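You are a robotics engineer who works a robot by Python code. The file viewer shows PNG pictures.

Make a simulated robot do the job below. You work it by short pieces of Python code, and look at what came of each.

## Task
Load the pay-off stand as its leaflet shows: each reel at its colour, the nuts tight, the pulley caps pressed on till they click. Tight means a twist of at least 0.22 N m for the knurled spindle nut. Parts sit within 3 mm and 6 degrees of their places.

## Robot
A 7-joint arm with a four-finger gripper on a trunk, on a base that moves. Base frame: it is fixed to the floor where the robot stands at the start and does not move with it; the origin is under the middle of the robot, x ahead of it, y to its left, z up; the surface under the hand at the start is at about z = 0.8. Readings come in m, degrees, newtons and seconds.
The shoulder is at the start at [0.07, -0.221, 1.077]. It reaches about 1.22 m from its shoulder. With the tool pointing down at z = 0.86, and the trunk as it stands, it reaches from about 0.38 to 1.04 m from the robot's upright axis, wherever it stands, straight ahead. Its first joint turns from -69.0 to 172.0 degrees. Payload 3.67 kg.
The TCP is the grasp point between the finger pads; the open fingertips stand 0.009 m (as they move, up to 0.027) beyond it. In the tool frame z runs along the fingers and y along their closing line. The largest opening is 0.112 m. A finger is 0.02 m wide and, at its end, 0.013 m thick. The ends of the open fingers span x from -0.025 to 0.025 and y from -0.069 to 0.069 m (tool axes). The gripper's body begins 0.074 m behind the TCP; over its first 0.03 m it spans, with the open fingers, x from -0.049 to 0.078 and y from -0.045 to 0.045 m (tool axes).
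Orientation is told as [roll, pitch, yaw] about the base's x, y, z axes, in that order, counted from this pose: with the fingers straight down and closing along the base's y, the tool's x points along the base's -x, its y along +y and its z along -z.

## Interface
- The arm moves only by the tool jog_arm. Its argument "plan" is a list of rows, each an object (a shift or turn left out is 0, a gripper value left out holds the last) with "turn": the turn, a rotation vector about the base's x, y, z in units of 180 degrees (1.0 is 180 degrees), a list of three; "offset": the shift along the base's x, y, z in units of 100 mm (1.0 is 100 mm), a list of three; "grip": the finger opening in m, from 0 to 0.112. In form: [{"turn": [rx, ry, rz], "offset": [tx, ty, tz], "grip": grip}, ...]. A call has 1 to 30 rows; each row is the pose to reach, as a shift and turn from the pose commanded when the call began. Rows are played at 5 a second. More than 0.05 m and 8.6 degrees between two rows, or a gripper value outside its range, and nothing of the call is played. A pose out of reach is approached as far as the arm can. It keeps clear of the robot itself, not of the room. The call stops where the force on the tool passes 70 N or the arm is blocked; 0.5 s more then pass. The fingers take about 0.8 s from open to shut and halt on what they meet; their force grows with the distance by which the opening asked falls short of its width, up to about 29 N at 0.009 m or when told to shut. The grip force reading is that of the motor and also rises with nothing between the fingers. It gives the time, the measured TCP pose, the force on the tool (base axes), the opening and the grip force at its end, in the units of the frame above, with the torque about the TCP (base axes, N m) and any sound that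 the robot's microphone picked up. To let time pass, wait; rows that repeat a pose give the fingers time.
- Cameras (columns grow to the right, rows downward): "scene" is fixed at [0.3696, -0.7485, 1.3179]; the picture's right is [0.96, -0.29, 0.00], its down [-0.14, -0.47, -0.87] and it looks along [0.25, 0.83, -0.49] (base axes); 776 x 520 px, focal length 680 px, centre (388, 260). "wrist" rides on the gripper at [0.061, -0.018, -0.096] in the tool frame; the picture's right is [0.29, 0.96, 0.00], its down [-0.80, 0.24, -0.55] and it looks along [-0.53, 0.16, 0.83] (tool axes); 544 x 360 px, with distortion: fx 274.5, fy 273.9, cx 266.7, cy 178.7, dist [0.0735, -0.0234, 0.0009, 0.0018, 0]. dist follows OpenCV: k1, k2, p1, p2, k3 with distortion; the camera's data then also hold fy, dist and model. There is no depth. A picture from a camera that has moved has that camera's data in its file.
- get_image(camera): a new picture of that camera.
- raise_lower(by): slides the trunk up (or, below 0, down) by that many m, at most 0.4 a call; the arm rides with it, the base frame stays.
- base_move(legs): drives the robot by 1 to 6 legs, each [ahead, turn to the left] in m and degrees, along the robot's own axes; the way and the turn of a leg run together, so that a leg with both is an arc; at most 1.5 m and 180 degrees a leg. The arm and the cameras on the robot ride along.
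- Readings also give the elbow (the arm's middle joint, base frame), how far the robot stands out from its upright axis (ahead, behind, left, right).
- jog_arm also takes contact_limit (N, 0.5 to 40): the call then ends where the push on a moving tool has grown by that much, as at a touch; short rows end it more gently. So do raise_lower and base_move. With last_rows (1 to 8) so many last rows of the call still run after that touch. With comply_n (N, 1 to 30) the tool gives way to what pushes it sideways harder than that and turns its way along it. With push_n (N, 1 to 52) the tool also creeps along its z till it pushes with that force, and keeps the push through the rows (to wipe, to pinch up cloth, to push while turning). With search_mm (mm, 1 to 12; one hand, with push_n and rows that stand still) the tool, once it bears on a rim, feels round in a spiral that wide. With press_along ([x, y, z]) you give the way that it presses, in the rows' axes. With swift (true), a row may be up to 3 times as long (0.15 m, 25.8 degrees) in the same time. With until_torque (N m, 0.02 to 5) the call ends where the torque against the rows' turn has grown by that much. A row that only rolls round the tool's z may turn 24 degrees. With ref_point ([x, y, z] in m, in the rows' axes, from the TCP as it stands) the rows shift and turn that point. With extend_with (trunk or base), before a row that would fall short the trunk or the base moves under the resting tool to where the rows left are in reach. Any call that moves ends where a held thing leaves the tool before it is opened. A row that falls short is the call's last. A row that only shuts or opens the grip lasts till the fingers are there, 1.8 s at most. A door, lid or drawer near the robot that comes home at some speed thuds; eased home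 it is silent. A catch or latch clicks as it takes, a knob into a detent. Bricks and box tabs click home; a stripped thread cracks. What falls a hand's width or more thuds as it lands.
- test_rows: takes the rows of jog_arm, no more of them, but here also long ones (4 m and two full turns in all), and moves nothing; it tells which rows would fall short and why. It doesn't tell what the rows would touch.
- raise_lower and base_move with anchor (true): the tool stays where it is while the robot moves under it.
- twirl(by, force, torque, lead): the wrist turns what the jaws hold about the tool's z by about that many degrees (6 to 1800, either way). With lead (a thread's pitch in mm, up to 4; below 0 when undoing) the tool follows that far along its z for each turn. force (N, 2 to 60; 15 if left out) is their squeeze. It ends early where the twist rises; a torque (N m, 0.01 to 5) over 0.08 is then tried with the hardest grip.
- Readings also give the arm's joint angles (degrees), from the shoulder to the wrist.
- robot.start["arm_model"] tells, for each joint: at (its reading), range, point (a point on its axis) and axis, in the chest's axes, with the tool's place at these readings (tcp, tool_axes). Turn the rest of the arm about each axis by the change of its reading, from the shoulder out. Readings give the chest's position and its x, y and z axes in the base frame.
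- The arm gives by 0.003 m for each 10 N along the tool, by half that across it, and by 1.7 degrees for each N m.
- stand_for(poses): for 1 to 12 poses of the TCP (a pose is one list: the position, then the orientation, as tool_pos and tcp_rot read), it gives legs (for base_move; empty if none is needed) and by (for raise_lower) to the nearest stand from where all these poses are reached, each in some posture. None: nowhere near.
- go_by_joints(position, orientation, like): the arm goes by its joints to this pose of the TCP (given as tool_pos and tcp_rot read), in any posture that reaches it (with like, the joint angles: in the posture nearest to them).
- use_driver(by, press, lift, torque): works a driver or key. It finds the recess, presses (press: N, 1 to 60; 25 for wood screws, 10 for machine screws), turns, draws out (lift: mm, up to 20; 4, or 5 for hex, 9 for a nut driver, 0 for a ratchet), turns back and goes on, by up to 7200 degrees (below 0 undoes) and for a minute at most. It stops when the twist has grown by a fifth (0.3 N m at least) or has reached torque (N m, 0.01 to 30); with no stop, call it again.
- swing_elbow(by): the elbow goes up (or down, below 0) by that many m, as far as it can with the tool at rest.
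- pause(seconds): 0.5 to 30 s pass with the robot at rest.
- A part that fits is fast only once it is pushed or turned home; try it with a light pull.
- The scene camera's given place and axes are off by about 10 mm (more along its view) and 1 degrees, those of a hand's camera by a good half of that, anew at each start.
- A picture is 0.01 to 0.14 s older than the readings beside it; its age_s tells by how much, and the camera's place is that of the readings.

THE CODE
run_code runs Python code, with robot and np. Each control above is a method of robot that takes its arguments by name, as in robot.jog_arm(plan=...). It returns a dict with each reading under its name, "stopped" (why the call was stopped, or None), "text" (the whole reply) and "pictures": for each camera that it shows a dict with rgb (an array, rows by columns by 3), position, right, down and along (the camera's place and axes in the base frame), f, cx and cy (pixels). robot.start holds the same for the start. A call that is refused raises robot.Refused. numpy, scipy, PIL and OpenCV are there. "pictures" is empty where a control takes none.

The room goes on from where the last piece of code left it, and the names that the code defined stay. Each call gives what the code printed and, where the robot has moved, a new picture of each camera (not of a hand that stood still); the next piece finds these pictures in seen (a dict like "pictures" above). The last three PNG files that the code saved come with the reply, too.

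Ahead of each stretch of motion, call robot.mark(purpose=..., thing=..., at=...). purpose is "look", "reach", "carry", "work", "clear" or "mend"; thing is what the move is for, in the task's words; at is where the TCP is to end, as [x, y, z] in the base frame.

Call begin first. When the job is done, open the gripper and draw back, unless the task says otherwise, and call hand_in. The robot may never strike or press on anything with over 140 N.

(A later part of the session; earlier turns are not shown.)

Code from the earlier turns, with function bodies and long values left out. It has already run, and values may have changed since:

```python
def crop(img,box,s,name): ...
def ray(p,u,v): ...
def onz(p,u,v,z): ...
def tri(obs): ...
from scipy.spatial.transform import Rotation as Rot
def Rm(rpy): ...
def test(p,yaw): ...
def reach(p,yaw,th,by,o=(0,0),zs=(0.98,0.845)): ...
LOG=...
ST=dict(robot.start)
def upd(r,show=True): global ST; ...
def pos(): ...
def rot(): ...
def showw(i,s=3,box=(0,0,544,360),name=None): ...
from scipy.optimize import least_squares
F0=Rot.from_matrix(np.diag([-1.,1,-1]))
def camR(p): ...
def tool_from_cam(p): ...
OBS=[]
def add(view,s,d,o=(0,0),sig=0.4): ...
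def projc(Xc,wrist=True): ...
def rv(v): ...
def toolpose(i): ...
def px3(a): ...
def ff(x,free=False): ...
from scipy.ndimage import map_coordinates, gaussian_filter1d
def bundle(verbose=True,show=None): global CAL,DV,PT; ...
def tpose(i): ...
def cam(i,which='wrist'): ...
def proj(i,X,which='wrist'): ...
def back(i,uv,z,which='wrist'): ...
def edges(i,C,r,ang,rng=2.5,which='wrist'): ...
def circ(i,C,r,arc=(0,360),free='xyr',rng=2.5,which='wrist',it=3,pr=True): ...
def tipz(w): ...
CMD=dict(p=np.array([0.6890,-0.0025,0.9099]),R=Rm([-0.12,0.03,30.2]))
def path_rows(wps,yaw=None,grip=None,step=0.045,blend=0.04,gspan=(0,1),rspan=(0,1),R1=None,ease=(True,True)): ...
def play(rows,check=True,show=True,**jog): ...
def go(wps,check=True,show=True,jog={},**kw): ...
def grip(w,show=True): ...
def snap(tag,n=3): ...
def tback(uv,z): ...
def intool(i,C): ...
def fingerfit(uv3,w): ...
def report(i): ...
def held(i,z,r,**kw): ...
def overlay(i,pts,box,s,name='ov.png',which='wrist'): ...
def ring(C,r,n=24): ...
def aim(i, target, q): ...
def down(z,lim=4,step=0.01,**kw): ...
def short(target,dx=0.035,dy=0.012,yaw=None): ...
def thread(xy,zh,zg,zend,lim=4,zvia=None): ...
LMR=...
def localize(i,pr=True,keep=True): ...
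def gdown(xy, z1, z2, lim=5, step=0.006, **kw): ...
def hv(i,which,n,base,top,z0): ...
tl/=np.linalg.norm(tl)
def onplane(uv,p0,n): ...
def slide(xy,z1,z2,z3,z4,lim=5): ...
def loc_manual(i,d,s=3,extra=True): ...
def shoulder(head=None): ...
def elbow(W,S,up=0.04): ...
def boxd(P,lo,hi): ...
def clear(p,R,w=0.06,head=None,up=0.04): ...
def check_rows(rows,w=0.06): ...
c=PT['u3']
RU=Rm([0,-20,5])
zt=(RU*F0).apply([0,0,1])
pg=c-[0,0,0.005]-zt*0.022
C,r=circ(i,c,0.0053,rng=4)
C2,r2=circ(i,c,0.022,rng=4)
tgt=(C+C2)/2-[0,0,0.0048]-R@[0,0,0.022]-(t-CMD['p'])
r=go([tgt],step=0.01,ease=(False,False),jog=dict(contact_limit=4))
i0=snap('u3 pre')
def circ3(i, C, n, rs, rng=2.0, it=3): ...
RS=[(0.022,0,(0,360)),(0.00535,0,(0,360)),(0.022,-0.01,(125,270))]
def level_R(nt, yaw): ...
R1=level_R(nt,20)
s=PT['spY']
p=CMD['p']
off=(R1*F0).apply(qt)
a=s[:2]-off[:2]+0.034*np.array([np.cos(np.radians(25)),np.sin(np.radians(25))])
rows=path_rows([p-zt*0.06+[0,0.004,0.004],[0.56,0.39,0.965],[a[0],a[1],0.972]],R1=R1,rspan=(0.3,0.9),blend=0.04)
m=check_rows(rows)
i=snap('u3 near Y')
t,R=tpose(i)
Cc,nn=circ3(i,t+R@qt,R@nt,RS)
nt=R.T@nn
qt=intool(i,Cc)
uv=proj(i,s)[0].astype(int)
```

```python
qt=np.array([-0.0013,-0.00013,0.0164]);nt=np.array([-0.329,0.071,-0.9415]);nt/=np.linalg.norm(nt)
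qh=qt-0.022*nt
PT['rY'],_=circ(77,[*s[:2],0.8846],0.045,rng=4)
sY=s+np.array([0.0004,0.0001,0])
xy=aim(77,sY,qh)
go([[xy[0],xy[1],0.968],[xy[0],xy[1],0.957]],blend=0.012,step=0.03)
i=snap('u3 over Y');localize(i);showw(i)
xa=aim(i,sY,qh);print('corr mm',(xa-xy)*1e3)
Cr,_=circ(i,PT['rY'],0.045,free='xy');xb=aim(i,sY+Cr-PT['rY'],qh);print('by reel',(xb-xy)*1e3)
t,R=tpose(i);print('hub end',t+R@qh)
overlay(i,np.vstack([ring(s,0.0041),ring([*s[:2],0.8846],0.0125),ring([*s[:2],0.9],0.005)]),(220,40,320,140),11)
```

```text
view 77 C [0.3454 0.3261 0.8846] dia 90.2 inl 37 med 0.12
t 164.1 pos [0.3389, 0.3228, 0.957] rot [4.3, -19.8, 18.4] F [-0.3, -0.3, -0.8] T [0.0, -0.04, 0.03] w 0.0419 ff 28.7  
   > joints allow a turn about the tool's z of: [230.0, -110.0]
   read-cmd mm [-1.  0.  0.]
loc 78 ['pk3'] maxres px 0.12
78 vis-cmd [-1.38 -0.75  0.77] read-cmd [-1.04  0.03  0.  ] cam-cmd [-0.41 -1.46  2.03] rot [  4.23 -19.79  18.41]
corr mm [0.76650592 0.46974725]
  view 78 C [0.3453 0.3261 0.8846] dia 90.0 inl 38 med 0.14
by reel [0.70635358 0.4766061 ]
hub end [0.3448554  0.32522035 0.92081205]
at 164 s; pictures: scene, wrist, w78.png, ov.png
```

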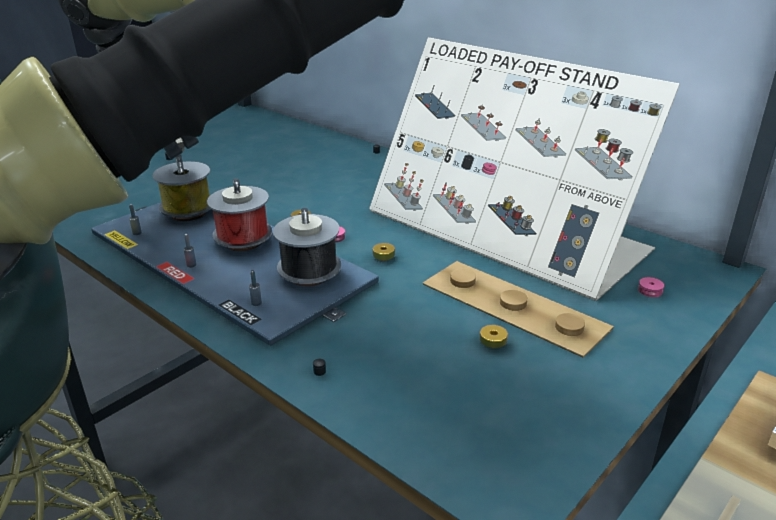

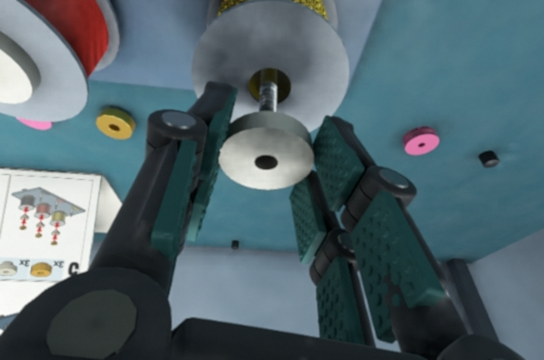

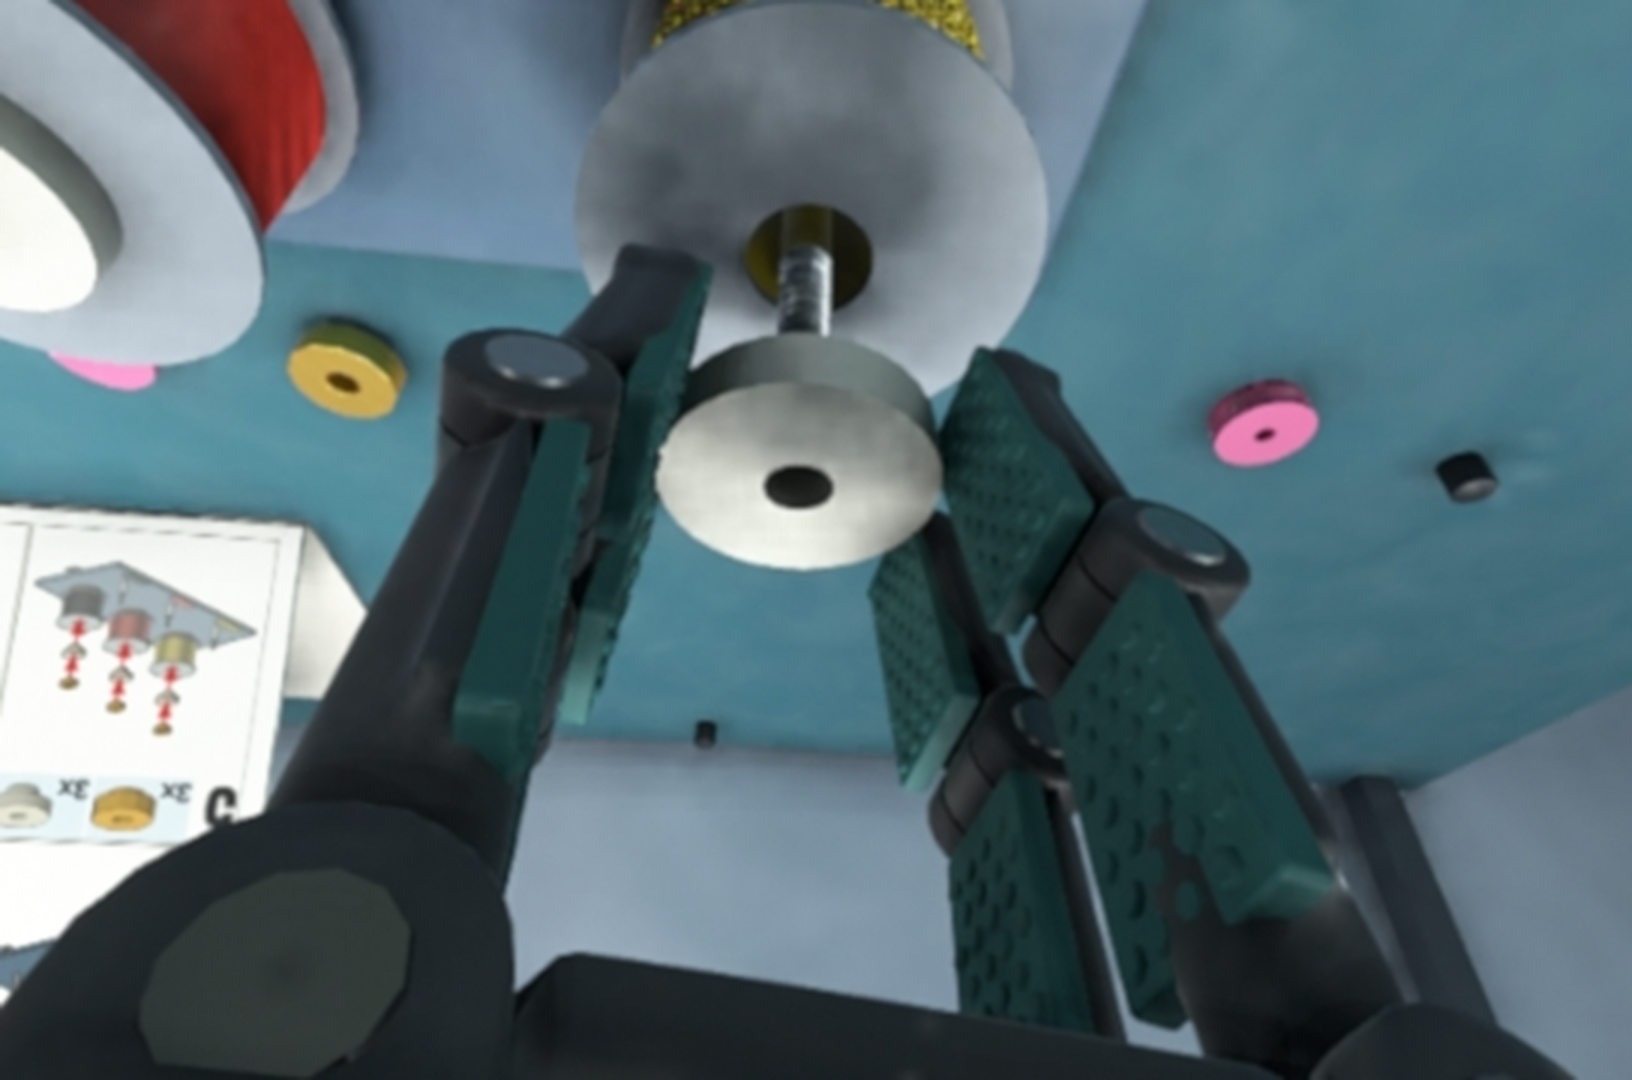

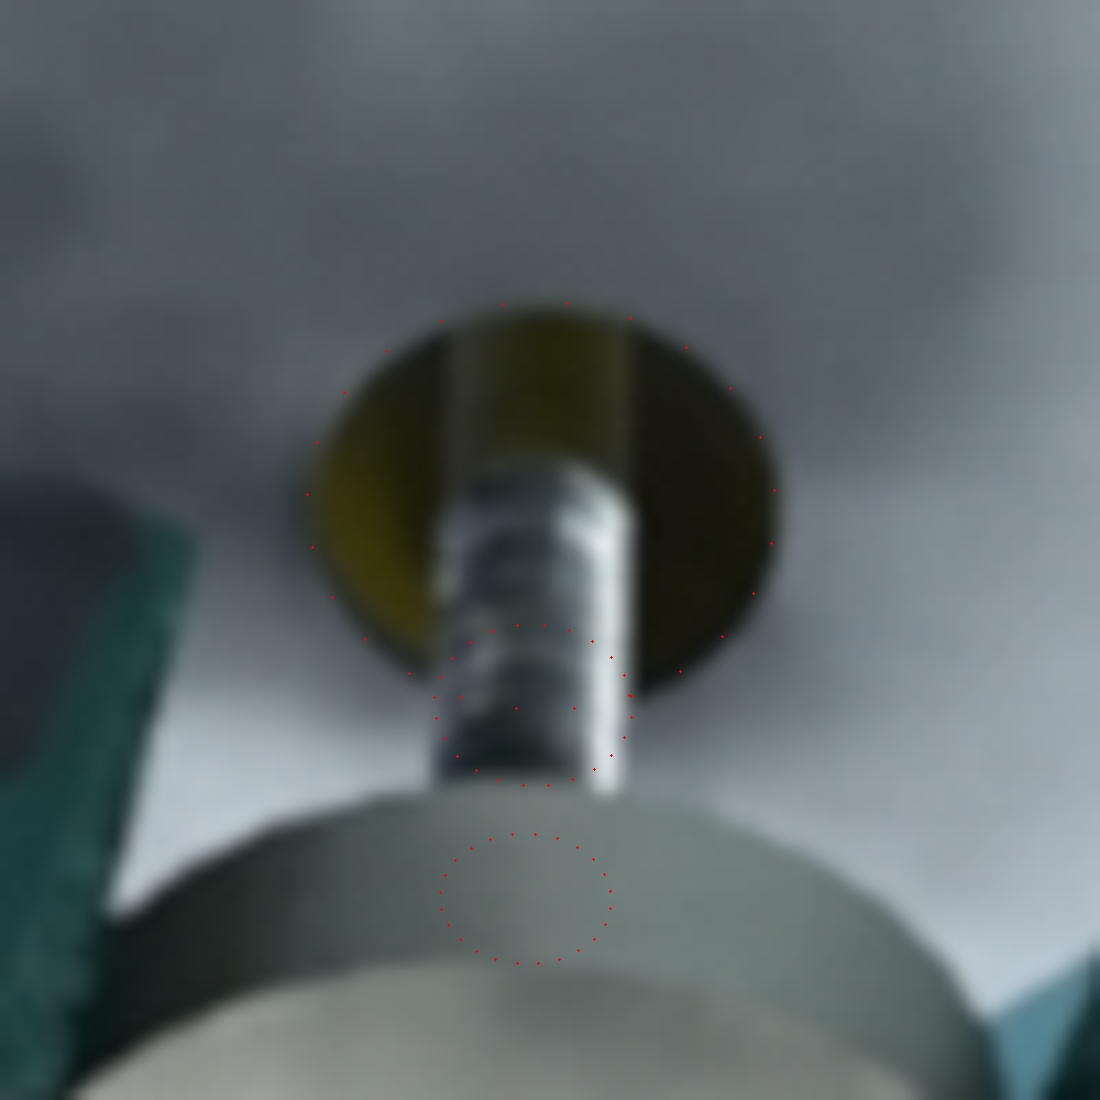

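```python
low=min((R@[0.025,y,0.0265])[2] for y in (-0.035,0.035));zend=0.8846+0.002-low-0.0007;print(low,zend)
r=gdown((xa+xb)/2,0.955,zend,5)
i=snap('u3 low');showw(i);t,R=tpose(i);print('cone top',t+R@qt)
```

```text
-0.03576087223660363 0.9216608722366036
t 165.3 pos [0.3399, 0.3235, 0.9513] rot [4.3, -19.8, 18.4] F [-0.8, -0.7, 0.8] T [0.0, 0.04, 0.02] w 0.0419 ff 28.7 STOP stopped in row 3: the force on the tool changed by as much as was asked; the commanded pose now lies on the row's line, as far along as the tool got
   > joints allow a turn about the tool's z of: [230.0, -110.0]
   > stopped in row 3: the force on the tool changed by as much as was asked; the commanded pose now lies on the row's line, as far along as the tool got
cone top [0.34623245 0.3267093  0.936436  ]
at 165 s; pictures: scene, wrist, w79.png
```

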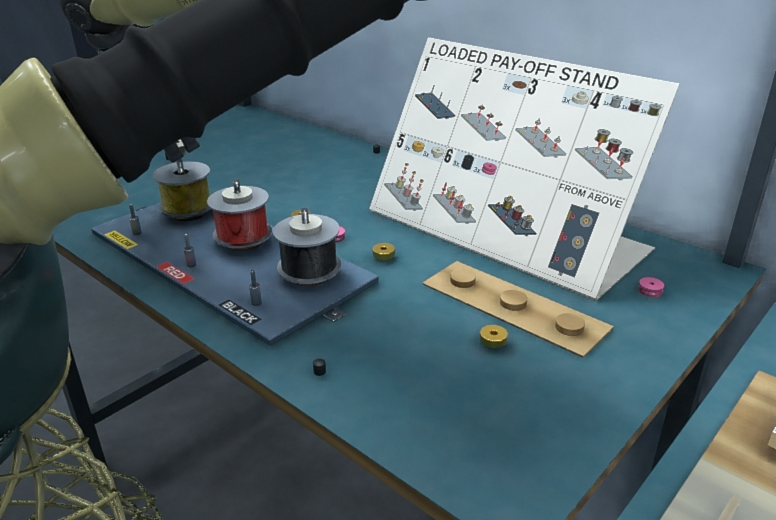

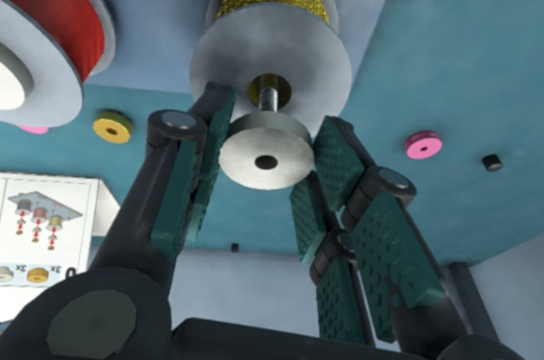

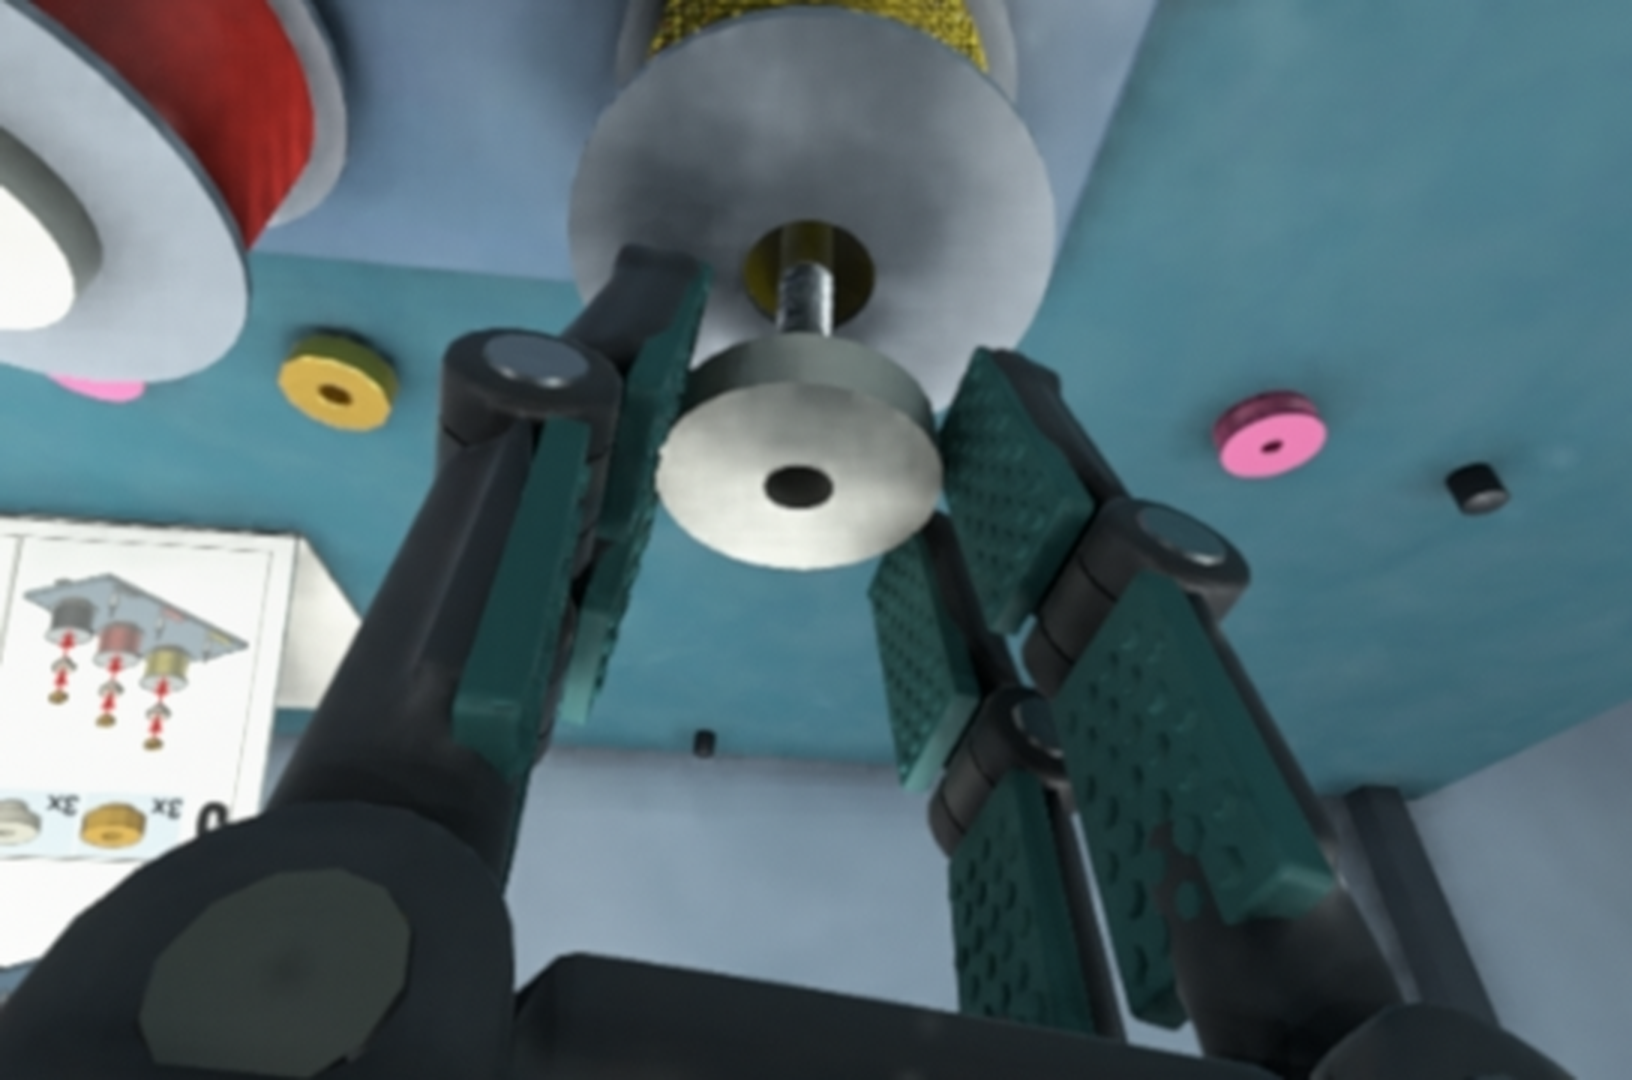

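```python
for k in (77,78,79):
    d={77:dict(n3=(330,273),pk2=(65,239),pk3=(1318,333),lf1=(294,449)),78:dict(n3=(343,382),pk3=(1265,434),lf1=(304,527)),79:dict(n3=(335,394),pk3=(1271,446),lf1=(300,537))}[k]
    OBS[:]=[o for o in OBS if o[0]!=k];loc_manual(k,d)
    t,R=tpose(k);Cc,nn=circ3(k,t+R@qt,R@nt,RS[:2]+[(0.022,-0.01,(150,270))]);print(' in tool',(intool(k,Cc)*1e3).round(2),(R.T@nn).round(3),'hub end',(Cc-0.022*nn).round(4))
    circ3(k,[*s[:2],0.8846],[0,0,1],[(0.045,0,(0,360)),(0.0125,0,(60,360))])
print(s)
t,R=tpose(79)
overlay(79,np.vstack([ring(s,0.0041),ring([*s[:2],0.8846],0.0125),ring([*s[:2],0.9],0.005),ring(t+R@qh,0.0053)]),(220,50,320,150),11)
```

```text
{'n3': [-0.3, 0.1], 'pk2': [0.0, -0.4], 'pk3': [0.1, -0.1], 'lf1': [0.4, 0.7]}
77 vis-cmd [-0.35 -0.19  0.35] read-cmd [-0.3  -0.89  0.3 ] cam-cmd [ 0.18  0.66 -0.05] rot [  4.26 -19.74  18.46]
circ3 C [0.3762 0.3401 0.9572] tilt deg [-0.84 -0.25] inl 181 of 207
 in tool [-1.47 -0.06 16.71] [-0.323  0.071 -0.944] hub end [0.3766 0.3402 0.9352]
circ3 C [0.3458 0.3261 0.8849] tilt deg [ 0.32 -0.16] inl 94 of 102
{'n3': [-0.3, 0.3], 'pk3': [0.1, -0.1], 'lf1': [0.8, -0.6]}
78 vis-cmd [-1.01 -0.61  0.68] read-cmd [-1.04  0.03  0.  ] cam-cmd [-0.41 -1.46  2.03] rot [  4.25 -19.76  18.42]
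circ3 C [0.3453 0.3255 0.9425] tilt deg [-0.73 -0.29] inl 171 of 209
 in tool [-1.54 -0.05 16.77] [-0.325  0.069 -0.943] hub end [0.3456 0.3256 0.9205]
circ3 C [0.3456 0.3262 0.8846] tilt deg [ 0.3  -0.12] inl 122 of 135
{'n3': [-0.1, 0.1], 'pk3': [0.1, -0.1], 'lf1': [-0.1, -0.4]}
79 vis-cmd [-1.09 -0.77 -0.2 ] read-cmd [-0.78  0.26 -0.26] cam-cmd [-0.24  0.33 -0.06] rot [  4.25 -19.73  18.46]
circ3 C [0.3459 0.3258 0.9362] tilt deg [-0.73 -0.19] inl 188 of 207
 in tool [-1.47 -0.07 16.67] [-0.325  0.071 -0.943] hub end [0.3461 0.3259 0.9142]
circ3 C [0.3455 0.3261 0.8847] tilt deg [-0.11 -0.2 ] inl 116 of 132
[0.3452219  0.32559009 0.91420329]
at 165 s; pictures: ov.png
```

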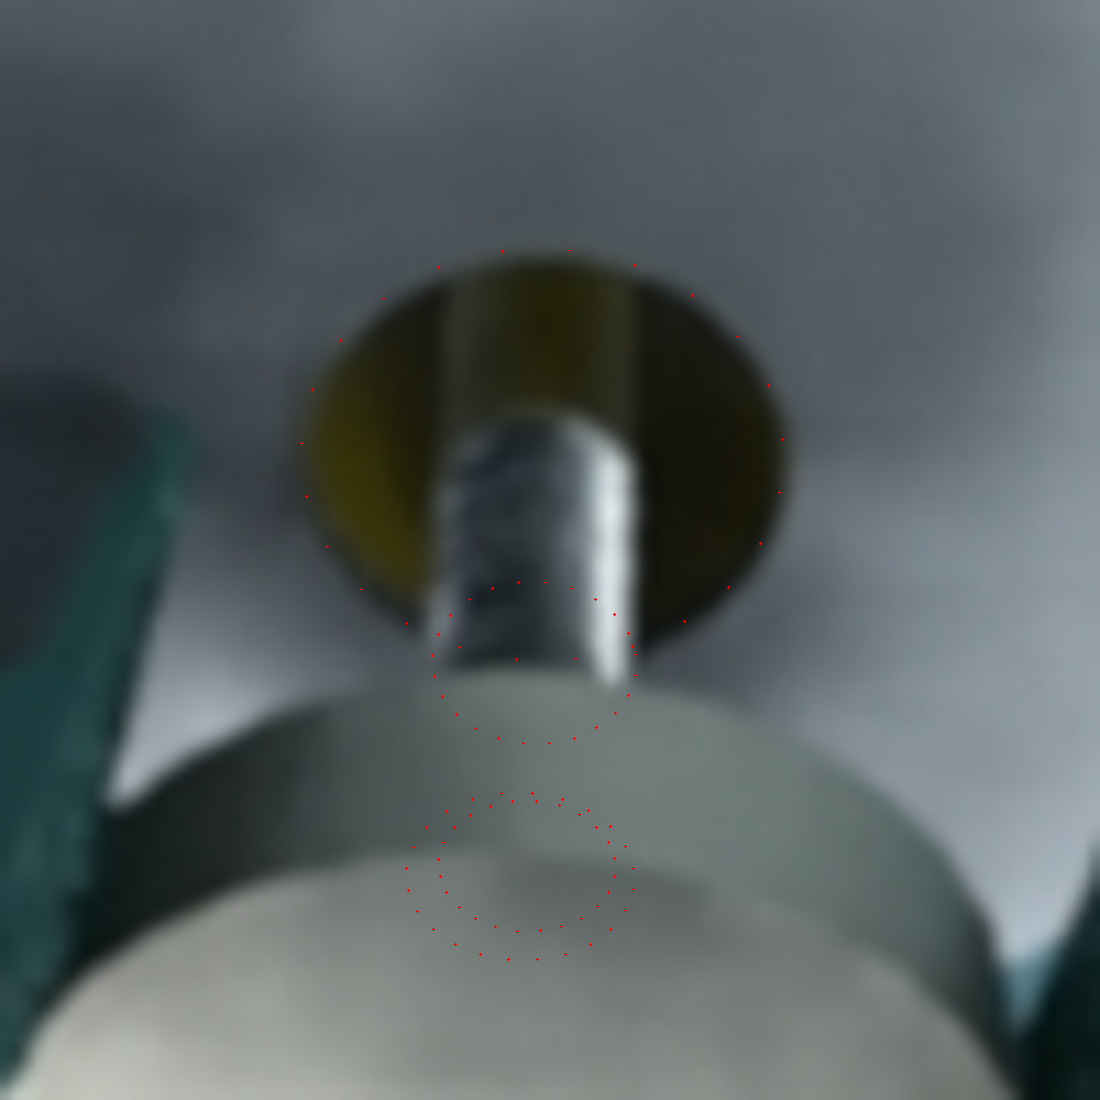

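```python
robot.mark(purpose='mend',thing='upper cone',at=[float(CMD['p'][0]-0.0013),float(CMD['p'][1]-0.0004),0.922])
xy=CMD['p'][:2]+[-0.0013,-0.0004]
r=gdown(xy,CMD['p'][2]+0.001,zend,7,step=0.005)
i=snap('u3 low');showw(i);t,R=tpose(i);print('cone top',t+R@qt)
```

```text
t 167.7 pos [0.3389, 0.322, 0.9234] rot [4.3, -19.8, 18.4] F [-0.7, 0.1, 0.7] T [0.01, -0.01, 0.02] w 0.0419 ff 28.9 STOP stopped in row 8: the force on the tool changed by as much as was asked; the commanded pose now lies on the row's line, as far along as the tool got
   > joints allow a turn about the tool's z of: [230.0, -120.0]
   > stopped in row 8: the force on the tool changed by as much as was asked; the commanded pose now lies on the row's line, as far along as the tool got
cone top [0.34507317 0.32569646 0.90853527]
at 168 s; pictures: scene, wrist, w80.png
```

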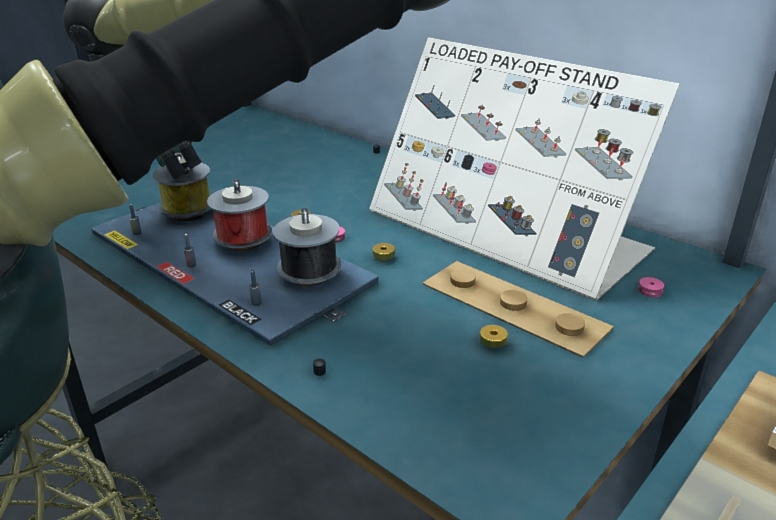

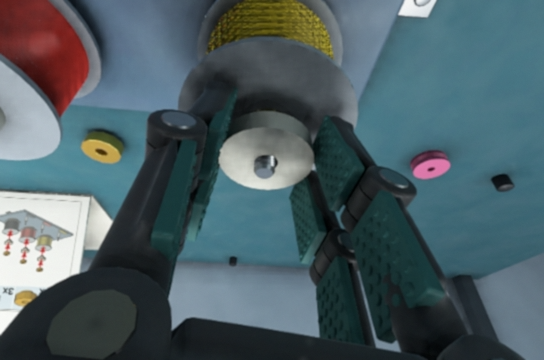

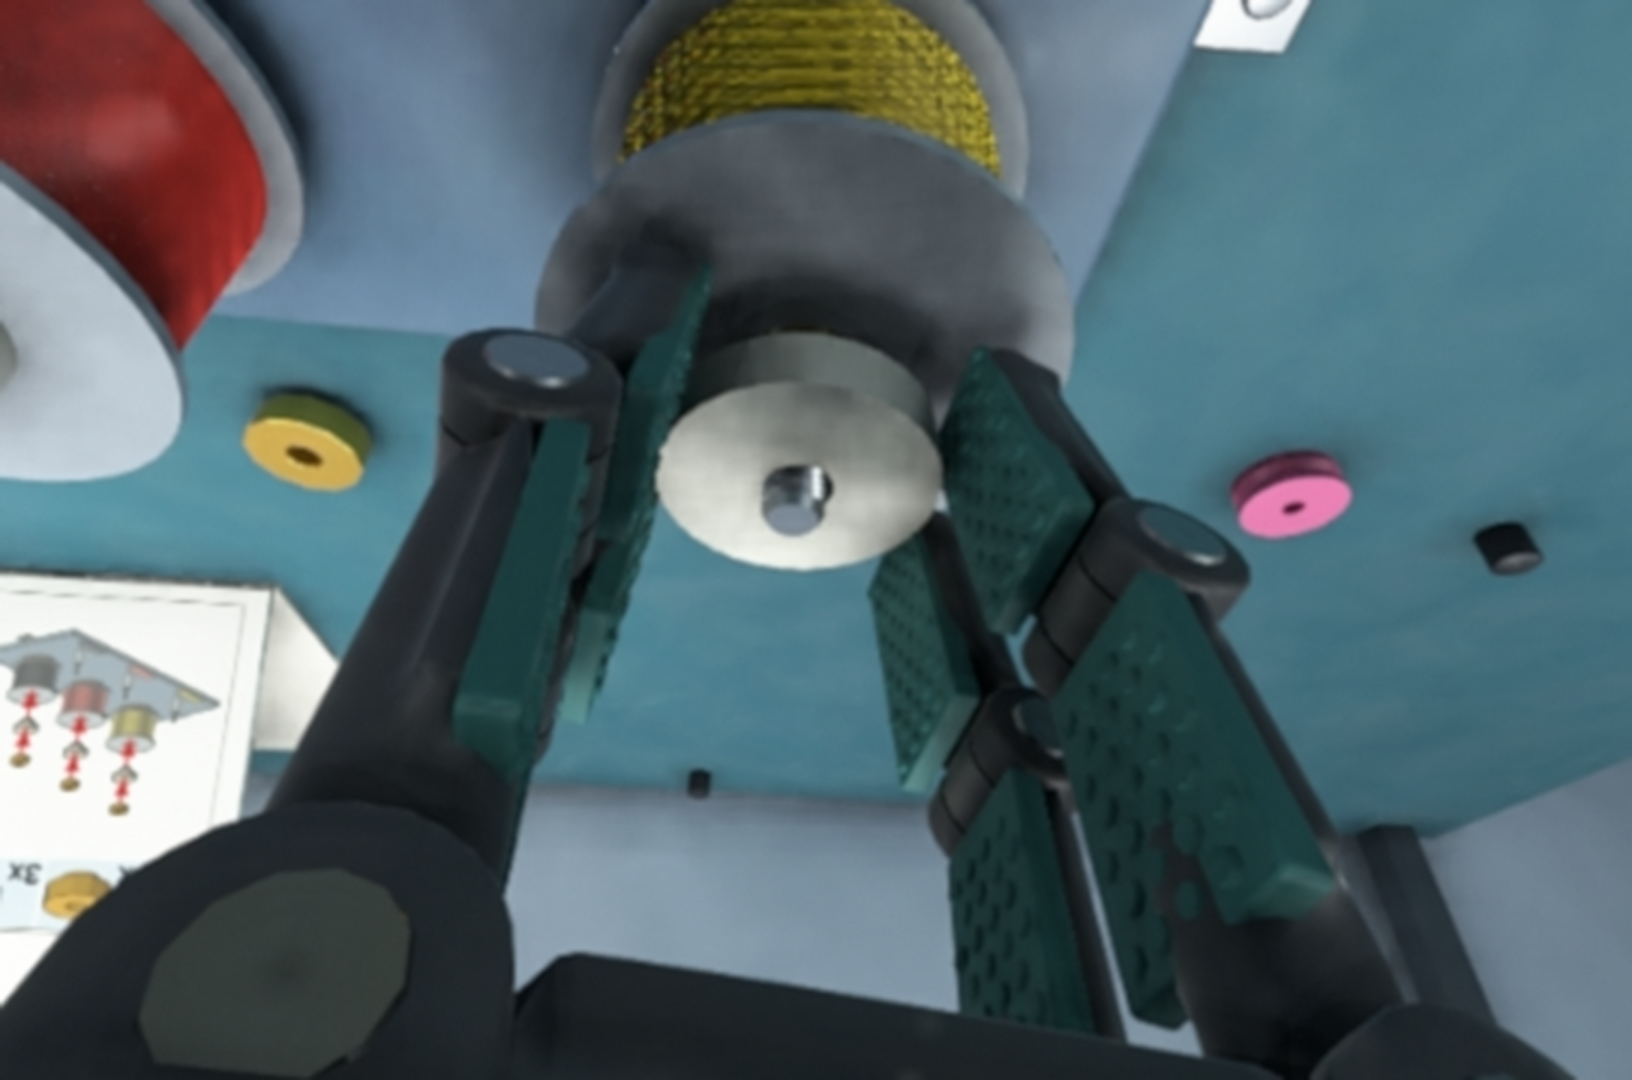

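```python
robot.mark(purpose='clear',thing='upper cone',at=[*map(float,CMD['p'][:2]),0.96])
grip(0.058)
i=snap('u3 rel');showw(i)
loc_manual(i,dict(n3=(303,456),pk3=(1293,508),lf1=(274,588)))
circ3(i,[*s[:2],0.8948],[0,0,1],RS[:1],rng=3)
# thread pitch
from scipy.signal import lombscargle
for k,n in ((11,'spY'),(16,'spR'),(21,'spB'),(31,'spR'),(36,'spB'),(41,'spY')):
    g=LOG[k]['wrist']['rgb'].astype(float).mean(2);o,_=cam(k);a0=np.arctan2(*(o[:2]-PT[n][:2])[::-1]);zs=np.arange(0.889,0.907,0.0001);per=np.arange(0.0008,0.004,0.00002);Pw=0
    for da in np.radians(np.arange(-70,71,10)):
        X=np.c_[np.tile(PT[n][:2]+0.0048*np.array([np.cos(a0+da),np.sin(a0+da)]),(len(zs),1)),zs];uv=proj(k,X)
        v=map_coordinates(g,[uv[:,1],uv[:,0]],order=3);v=v-gaussian_filter1d(v,15);Pw=Pw+lombscargle(zs,v,2*np.pi/per)
    print(k,'pitch mm',per[Pw.argmax()]*1e3)
```

```text
t 168.2 pos [0.3391, 0.3219, 0.9232] rot [4.3, -19.8, 18.4] F [-0.3, -0.5, 1.2] T [0.02, -0.01, 0.03] w 0.0574 ff 0.0  
   > mean force: [-0.16, 0.02, 0.21]
   > joints allow a turn about the tool's z of: [230.0, -120.0]
   read-cmd mm [-0.3 -0.9 -0.5]
{'n3': [-0.0, 0.0], 'pk3': [0.2, -0.1], 'lf1': [-0.1, 0.2]}
81 vis-cmd [-0.87 -0.36  0.21] read-cmd [-0.28 -0.94 -0.49] cam-cmd [ 0.01  0.11 -0.23] rot [  4.25 -19.76  18.47]
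circ3 C [0.3434 0.3243 0.8976] tilt deg [ 6.15 -2.96] inl 28 of 49
11 pitch mm 1.5000000000000018
16 pitch mm 1.4800000000000018
21 pitch mm 3.3000000000000065
31 pitch mm 1.4800000000000018
36 pitch mm 3.2800000000000065
41 pitch mm 1.4600000000000017
at 168 s; pictures: scene, wrist, w81.png
```

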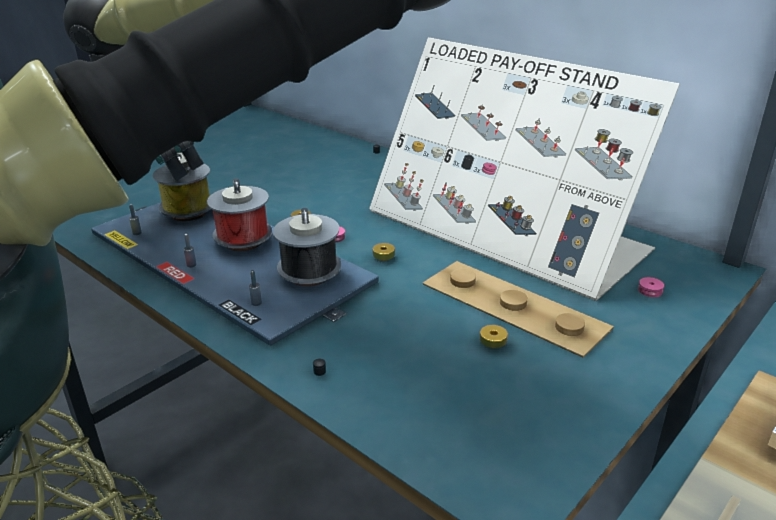

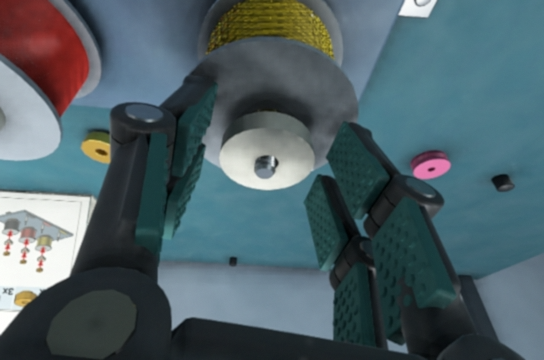

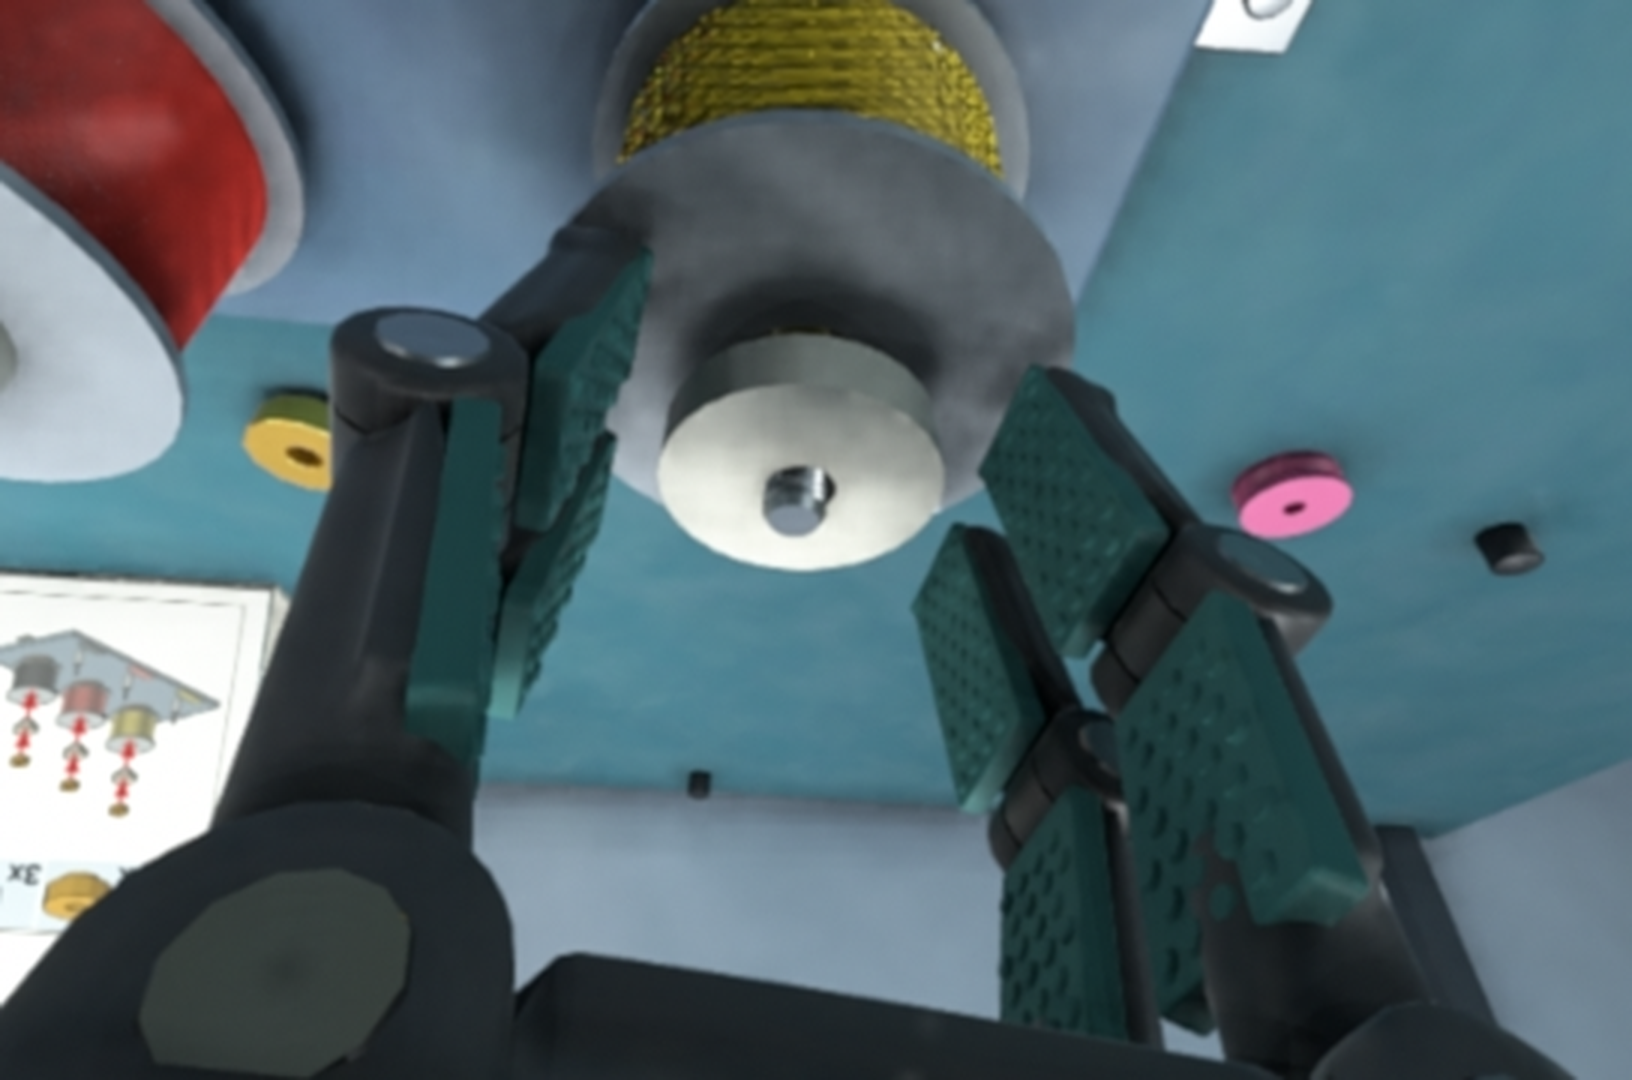

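```python
i=snap('u3 hung');DV[i]=DV[81]
for k in (81,i):
    Cc,nn=circ3(k,[s[0],s[1],0.9075],[0,0,1],[(0.022,0,(0,360)),(0.022,-0.01,(140,290))],rng=3);print('hub end',(Cc-0.022*nn).round(4))
Cr,nr_=circ3(81,[*s[:2],0.8846],[0,0,1],[(0.045,0,(100,330))],rng=3);print(s)
crop(LOG[i]['wrist']['rgb'],(200,80,340,200),9,'a.png');crop(LOG[i]['scene']['rgb'],(140,125,280,235),9,'b.png')
```

```text
circ3 C [0.3446 0.3261 0.9089] tilt deg [-1.    0.07] inl 118 of 124
hub end [0.345  0.3261 0.8869]
circ3 C [0.3446 0.3261 0.9089] tilt deg [-0.96  0.08] inl 120 of 125
hub end [0.345  0.326  0.8869]
circ3 C [0.3454 0.3257 0.8841] tilt deg [-2.84 -0.2 ] inl 25 of 35
[0.3452219  0.32559009 0.91420329]
at 168 s; pictures: a.png, b.png
```

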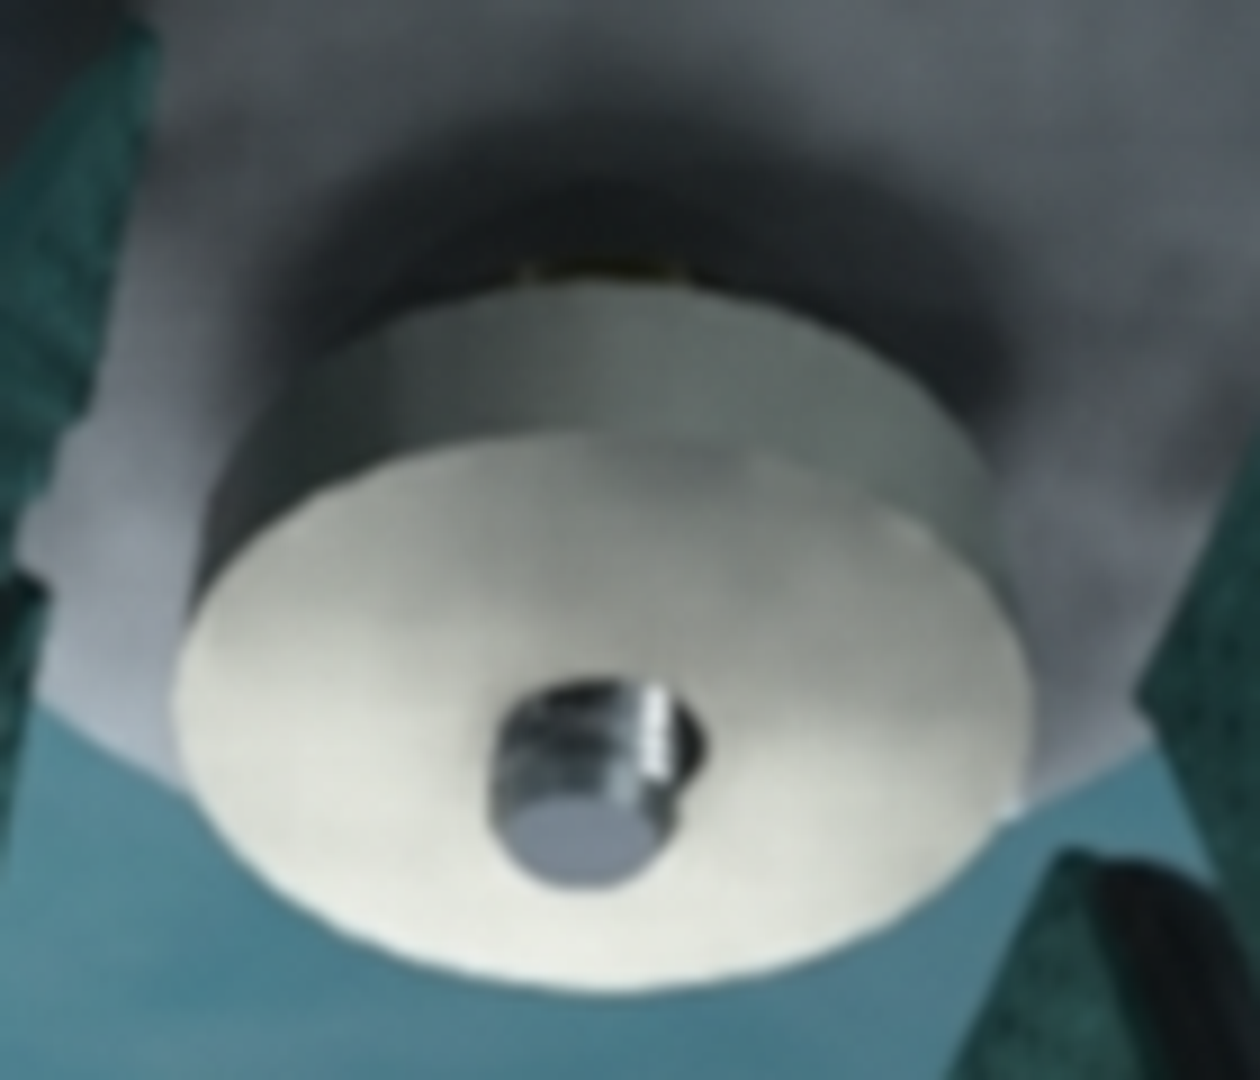

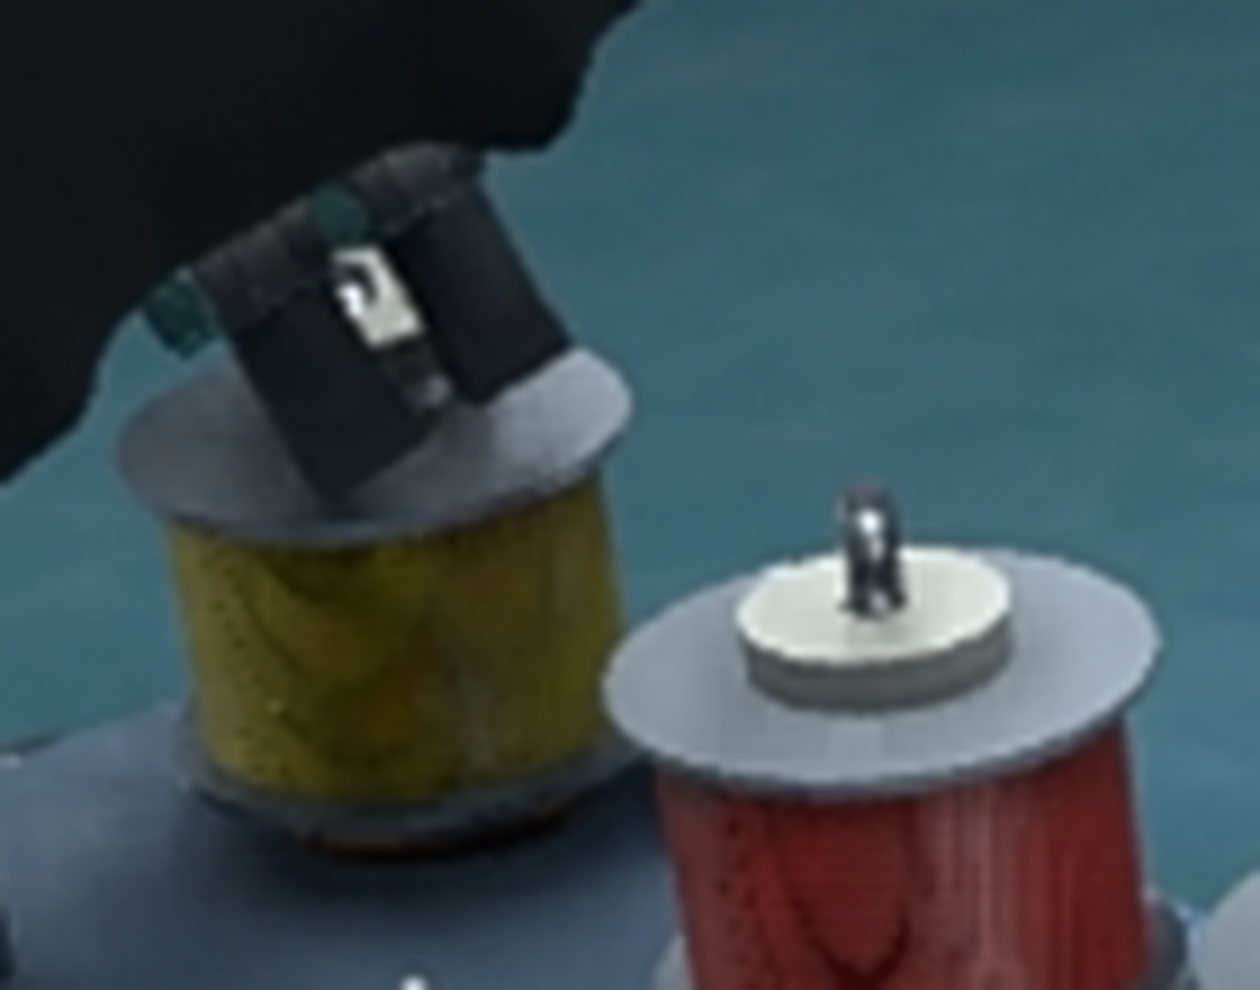

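```python
robot.mark(purpose='mend',thing='upper cone',at=[s[0],s[1],0.913])
t,R=tpose(81);e=(t-LOG[81]['cmd'][0])
go([[s[0]-e[0]-0.0002,s[1]-e[1]+0.0003,0.9272-e[2]]],yaw=28)
i=snap('u3 upright');localize(i);showw(i)
Cc,nn=circ3(i,[0.3446,0.3261,0.9089],[0,0,1],[(0.022,0,(0,360))],rng=3);print('cone',intool(i,Cc)*1e3)
C,r=circ(i,s,0.0041,rng=3);print('tip',intool(i,C)*1e3,intool(i,s)*1e3)
Cr,_=circ(i,[*s[:2],0.8846],0.045,free='xy',arc=(110,320));print('reel',intool(i,Cr)*1e3)
```

```text
t 169.4 pos [0.3456, 0.3258, 0.9283] rot [0.0, 0.0, 27.7] F [1.0, -0.3, 0.7] T [0.02, 0.06, 0.02] w 0.0574 ff 0.0  
   > joints allow a turn about the tool's z of: [290.0, -90.0]
   read-cmd mm [-0.3 -0.4  1.3]
loc 83 ['spY', 'n3'] maxres px 0.15
83 vis-cmd [-0.81 -0.05  1.52] read-cmd [-0.29 -0.45  1.31] cam-cmd [0.73 0.13 2.29] rot [ 0.08  0.07 27.83]
circ3 C [0.3442 0.3257 0.9091] tilt deg [-0.11  0.34] inl 72 of 79
cone [ 1.04347672 -0.07078098 19.43166123]
  view 83 C [0.3453 0.3256 0.9142] dia 8.07 inl 61 med 0.11
tip [ 0.07347452 -0.63207798 14.30447704] [ 0.14346616 -0.62459413 14.30456887]
  view 83 C [0.3449 0.3257 0.8846] dia 90.0 inl 39 med 0.22
reel [ 0.32998106 -0.43936012 43.90839791]
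at 169 s; pictures: scene, wrist, w83.png
```

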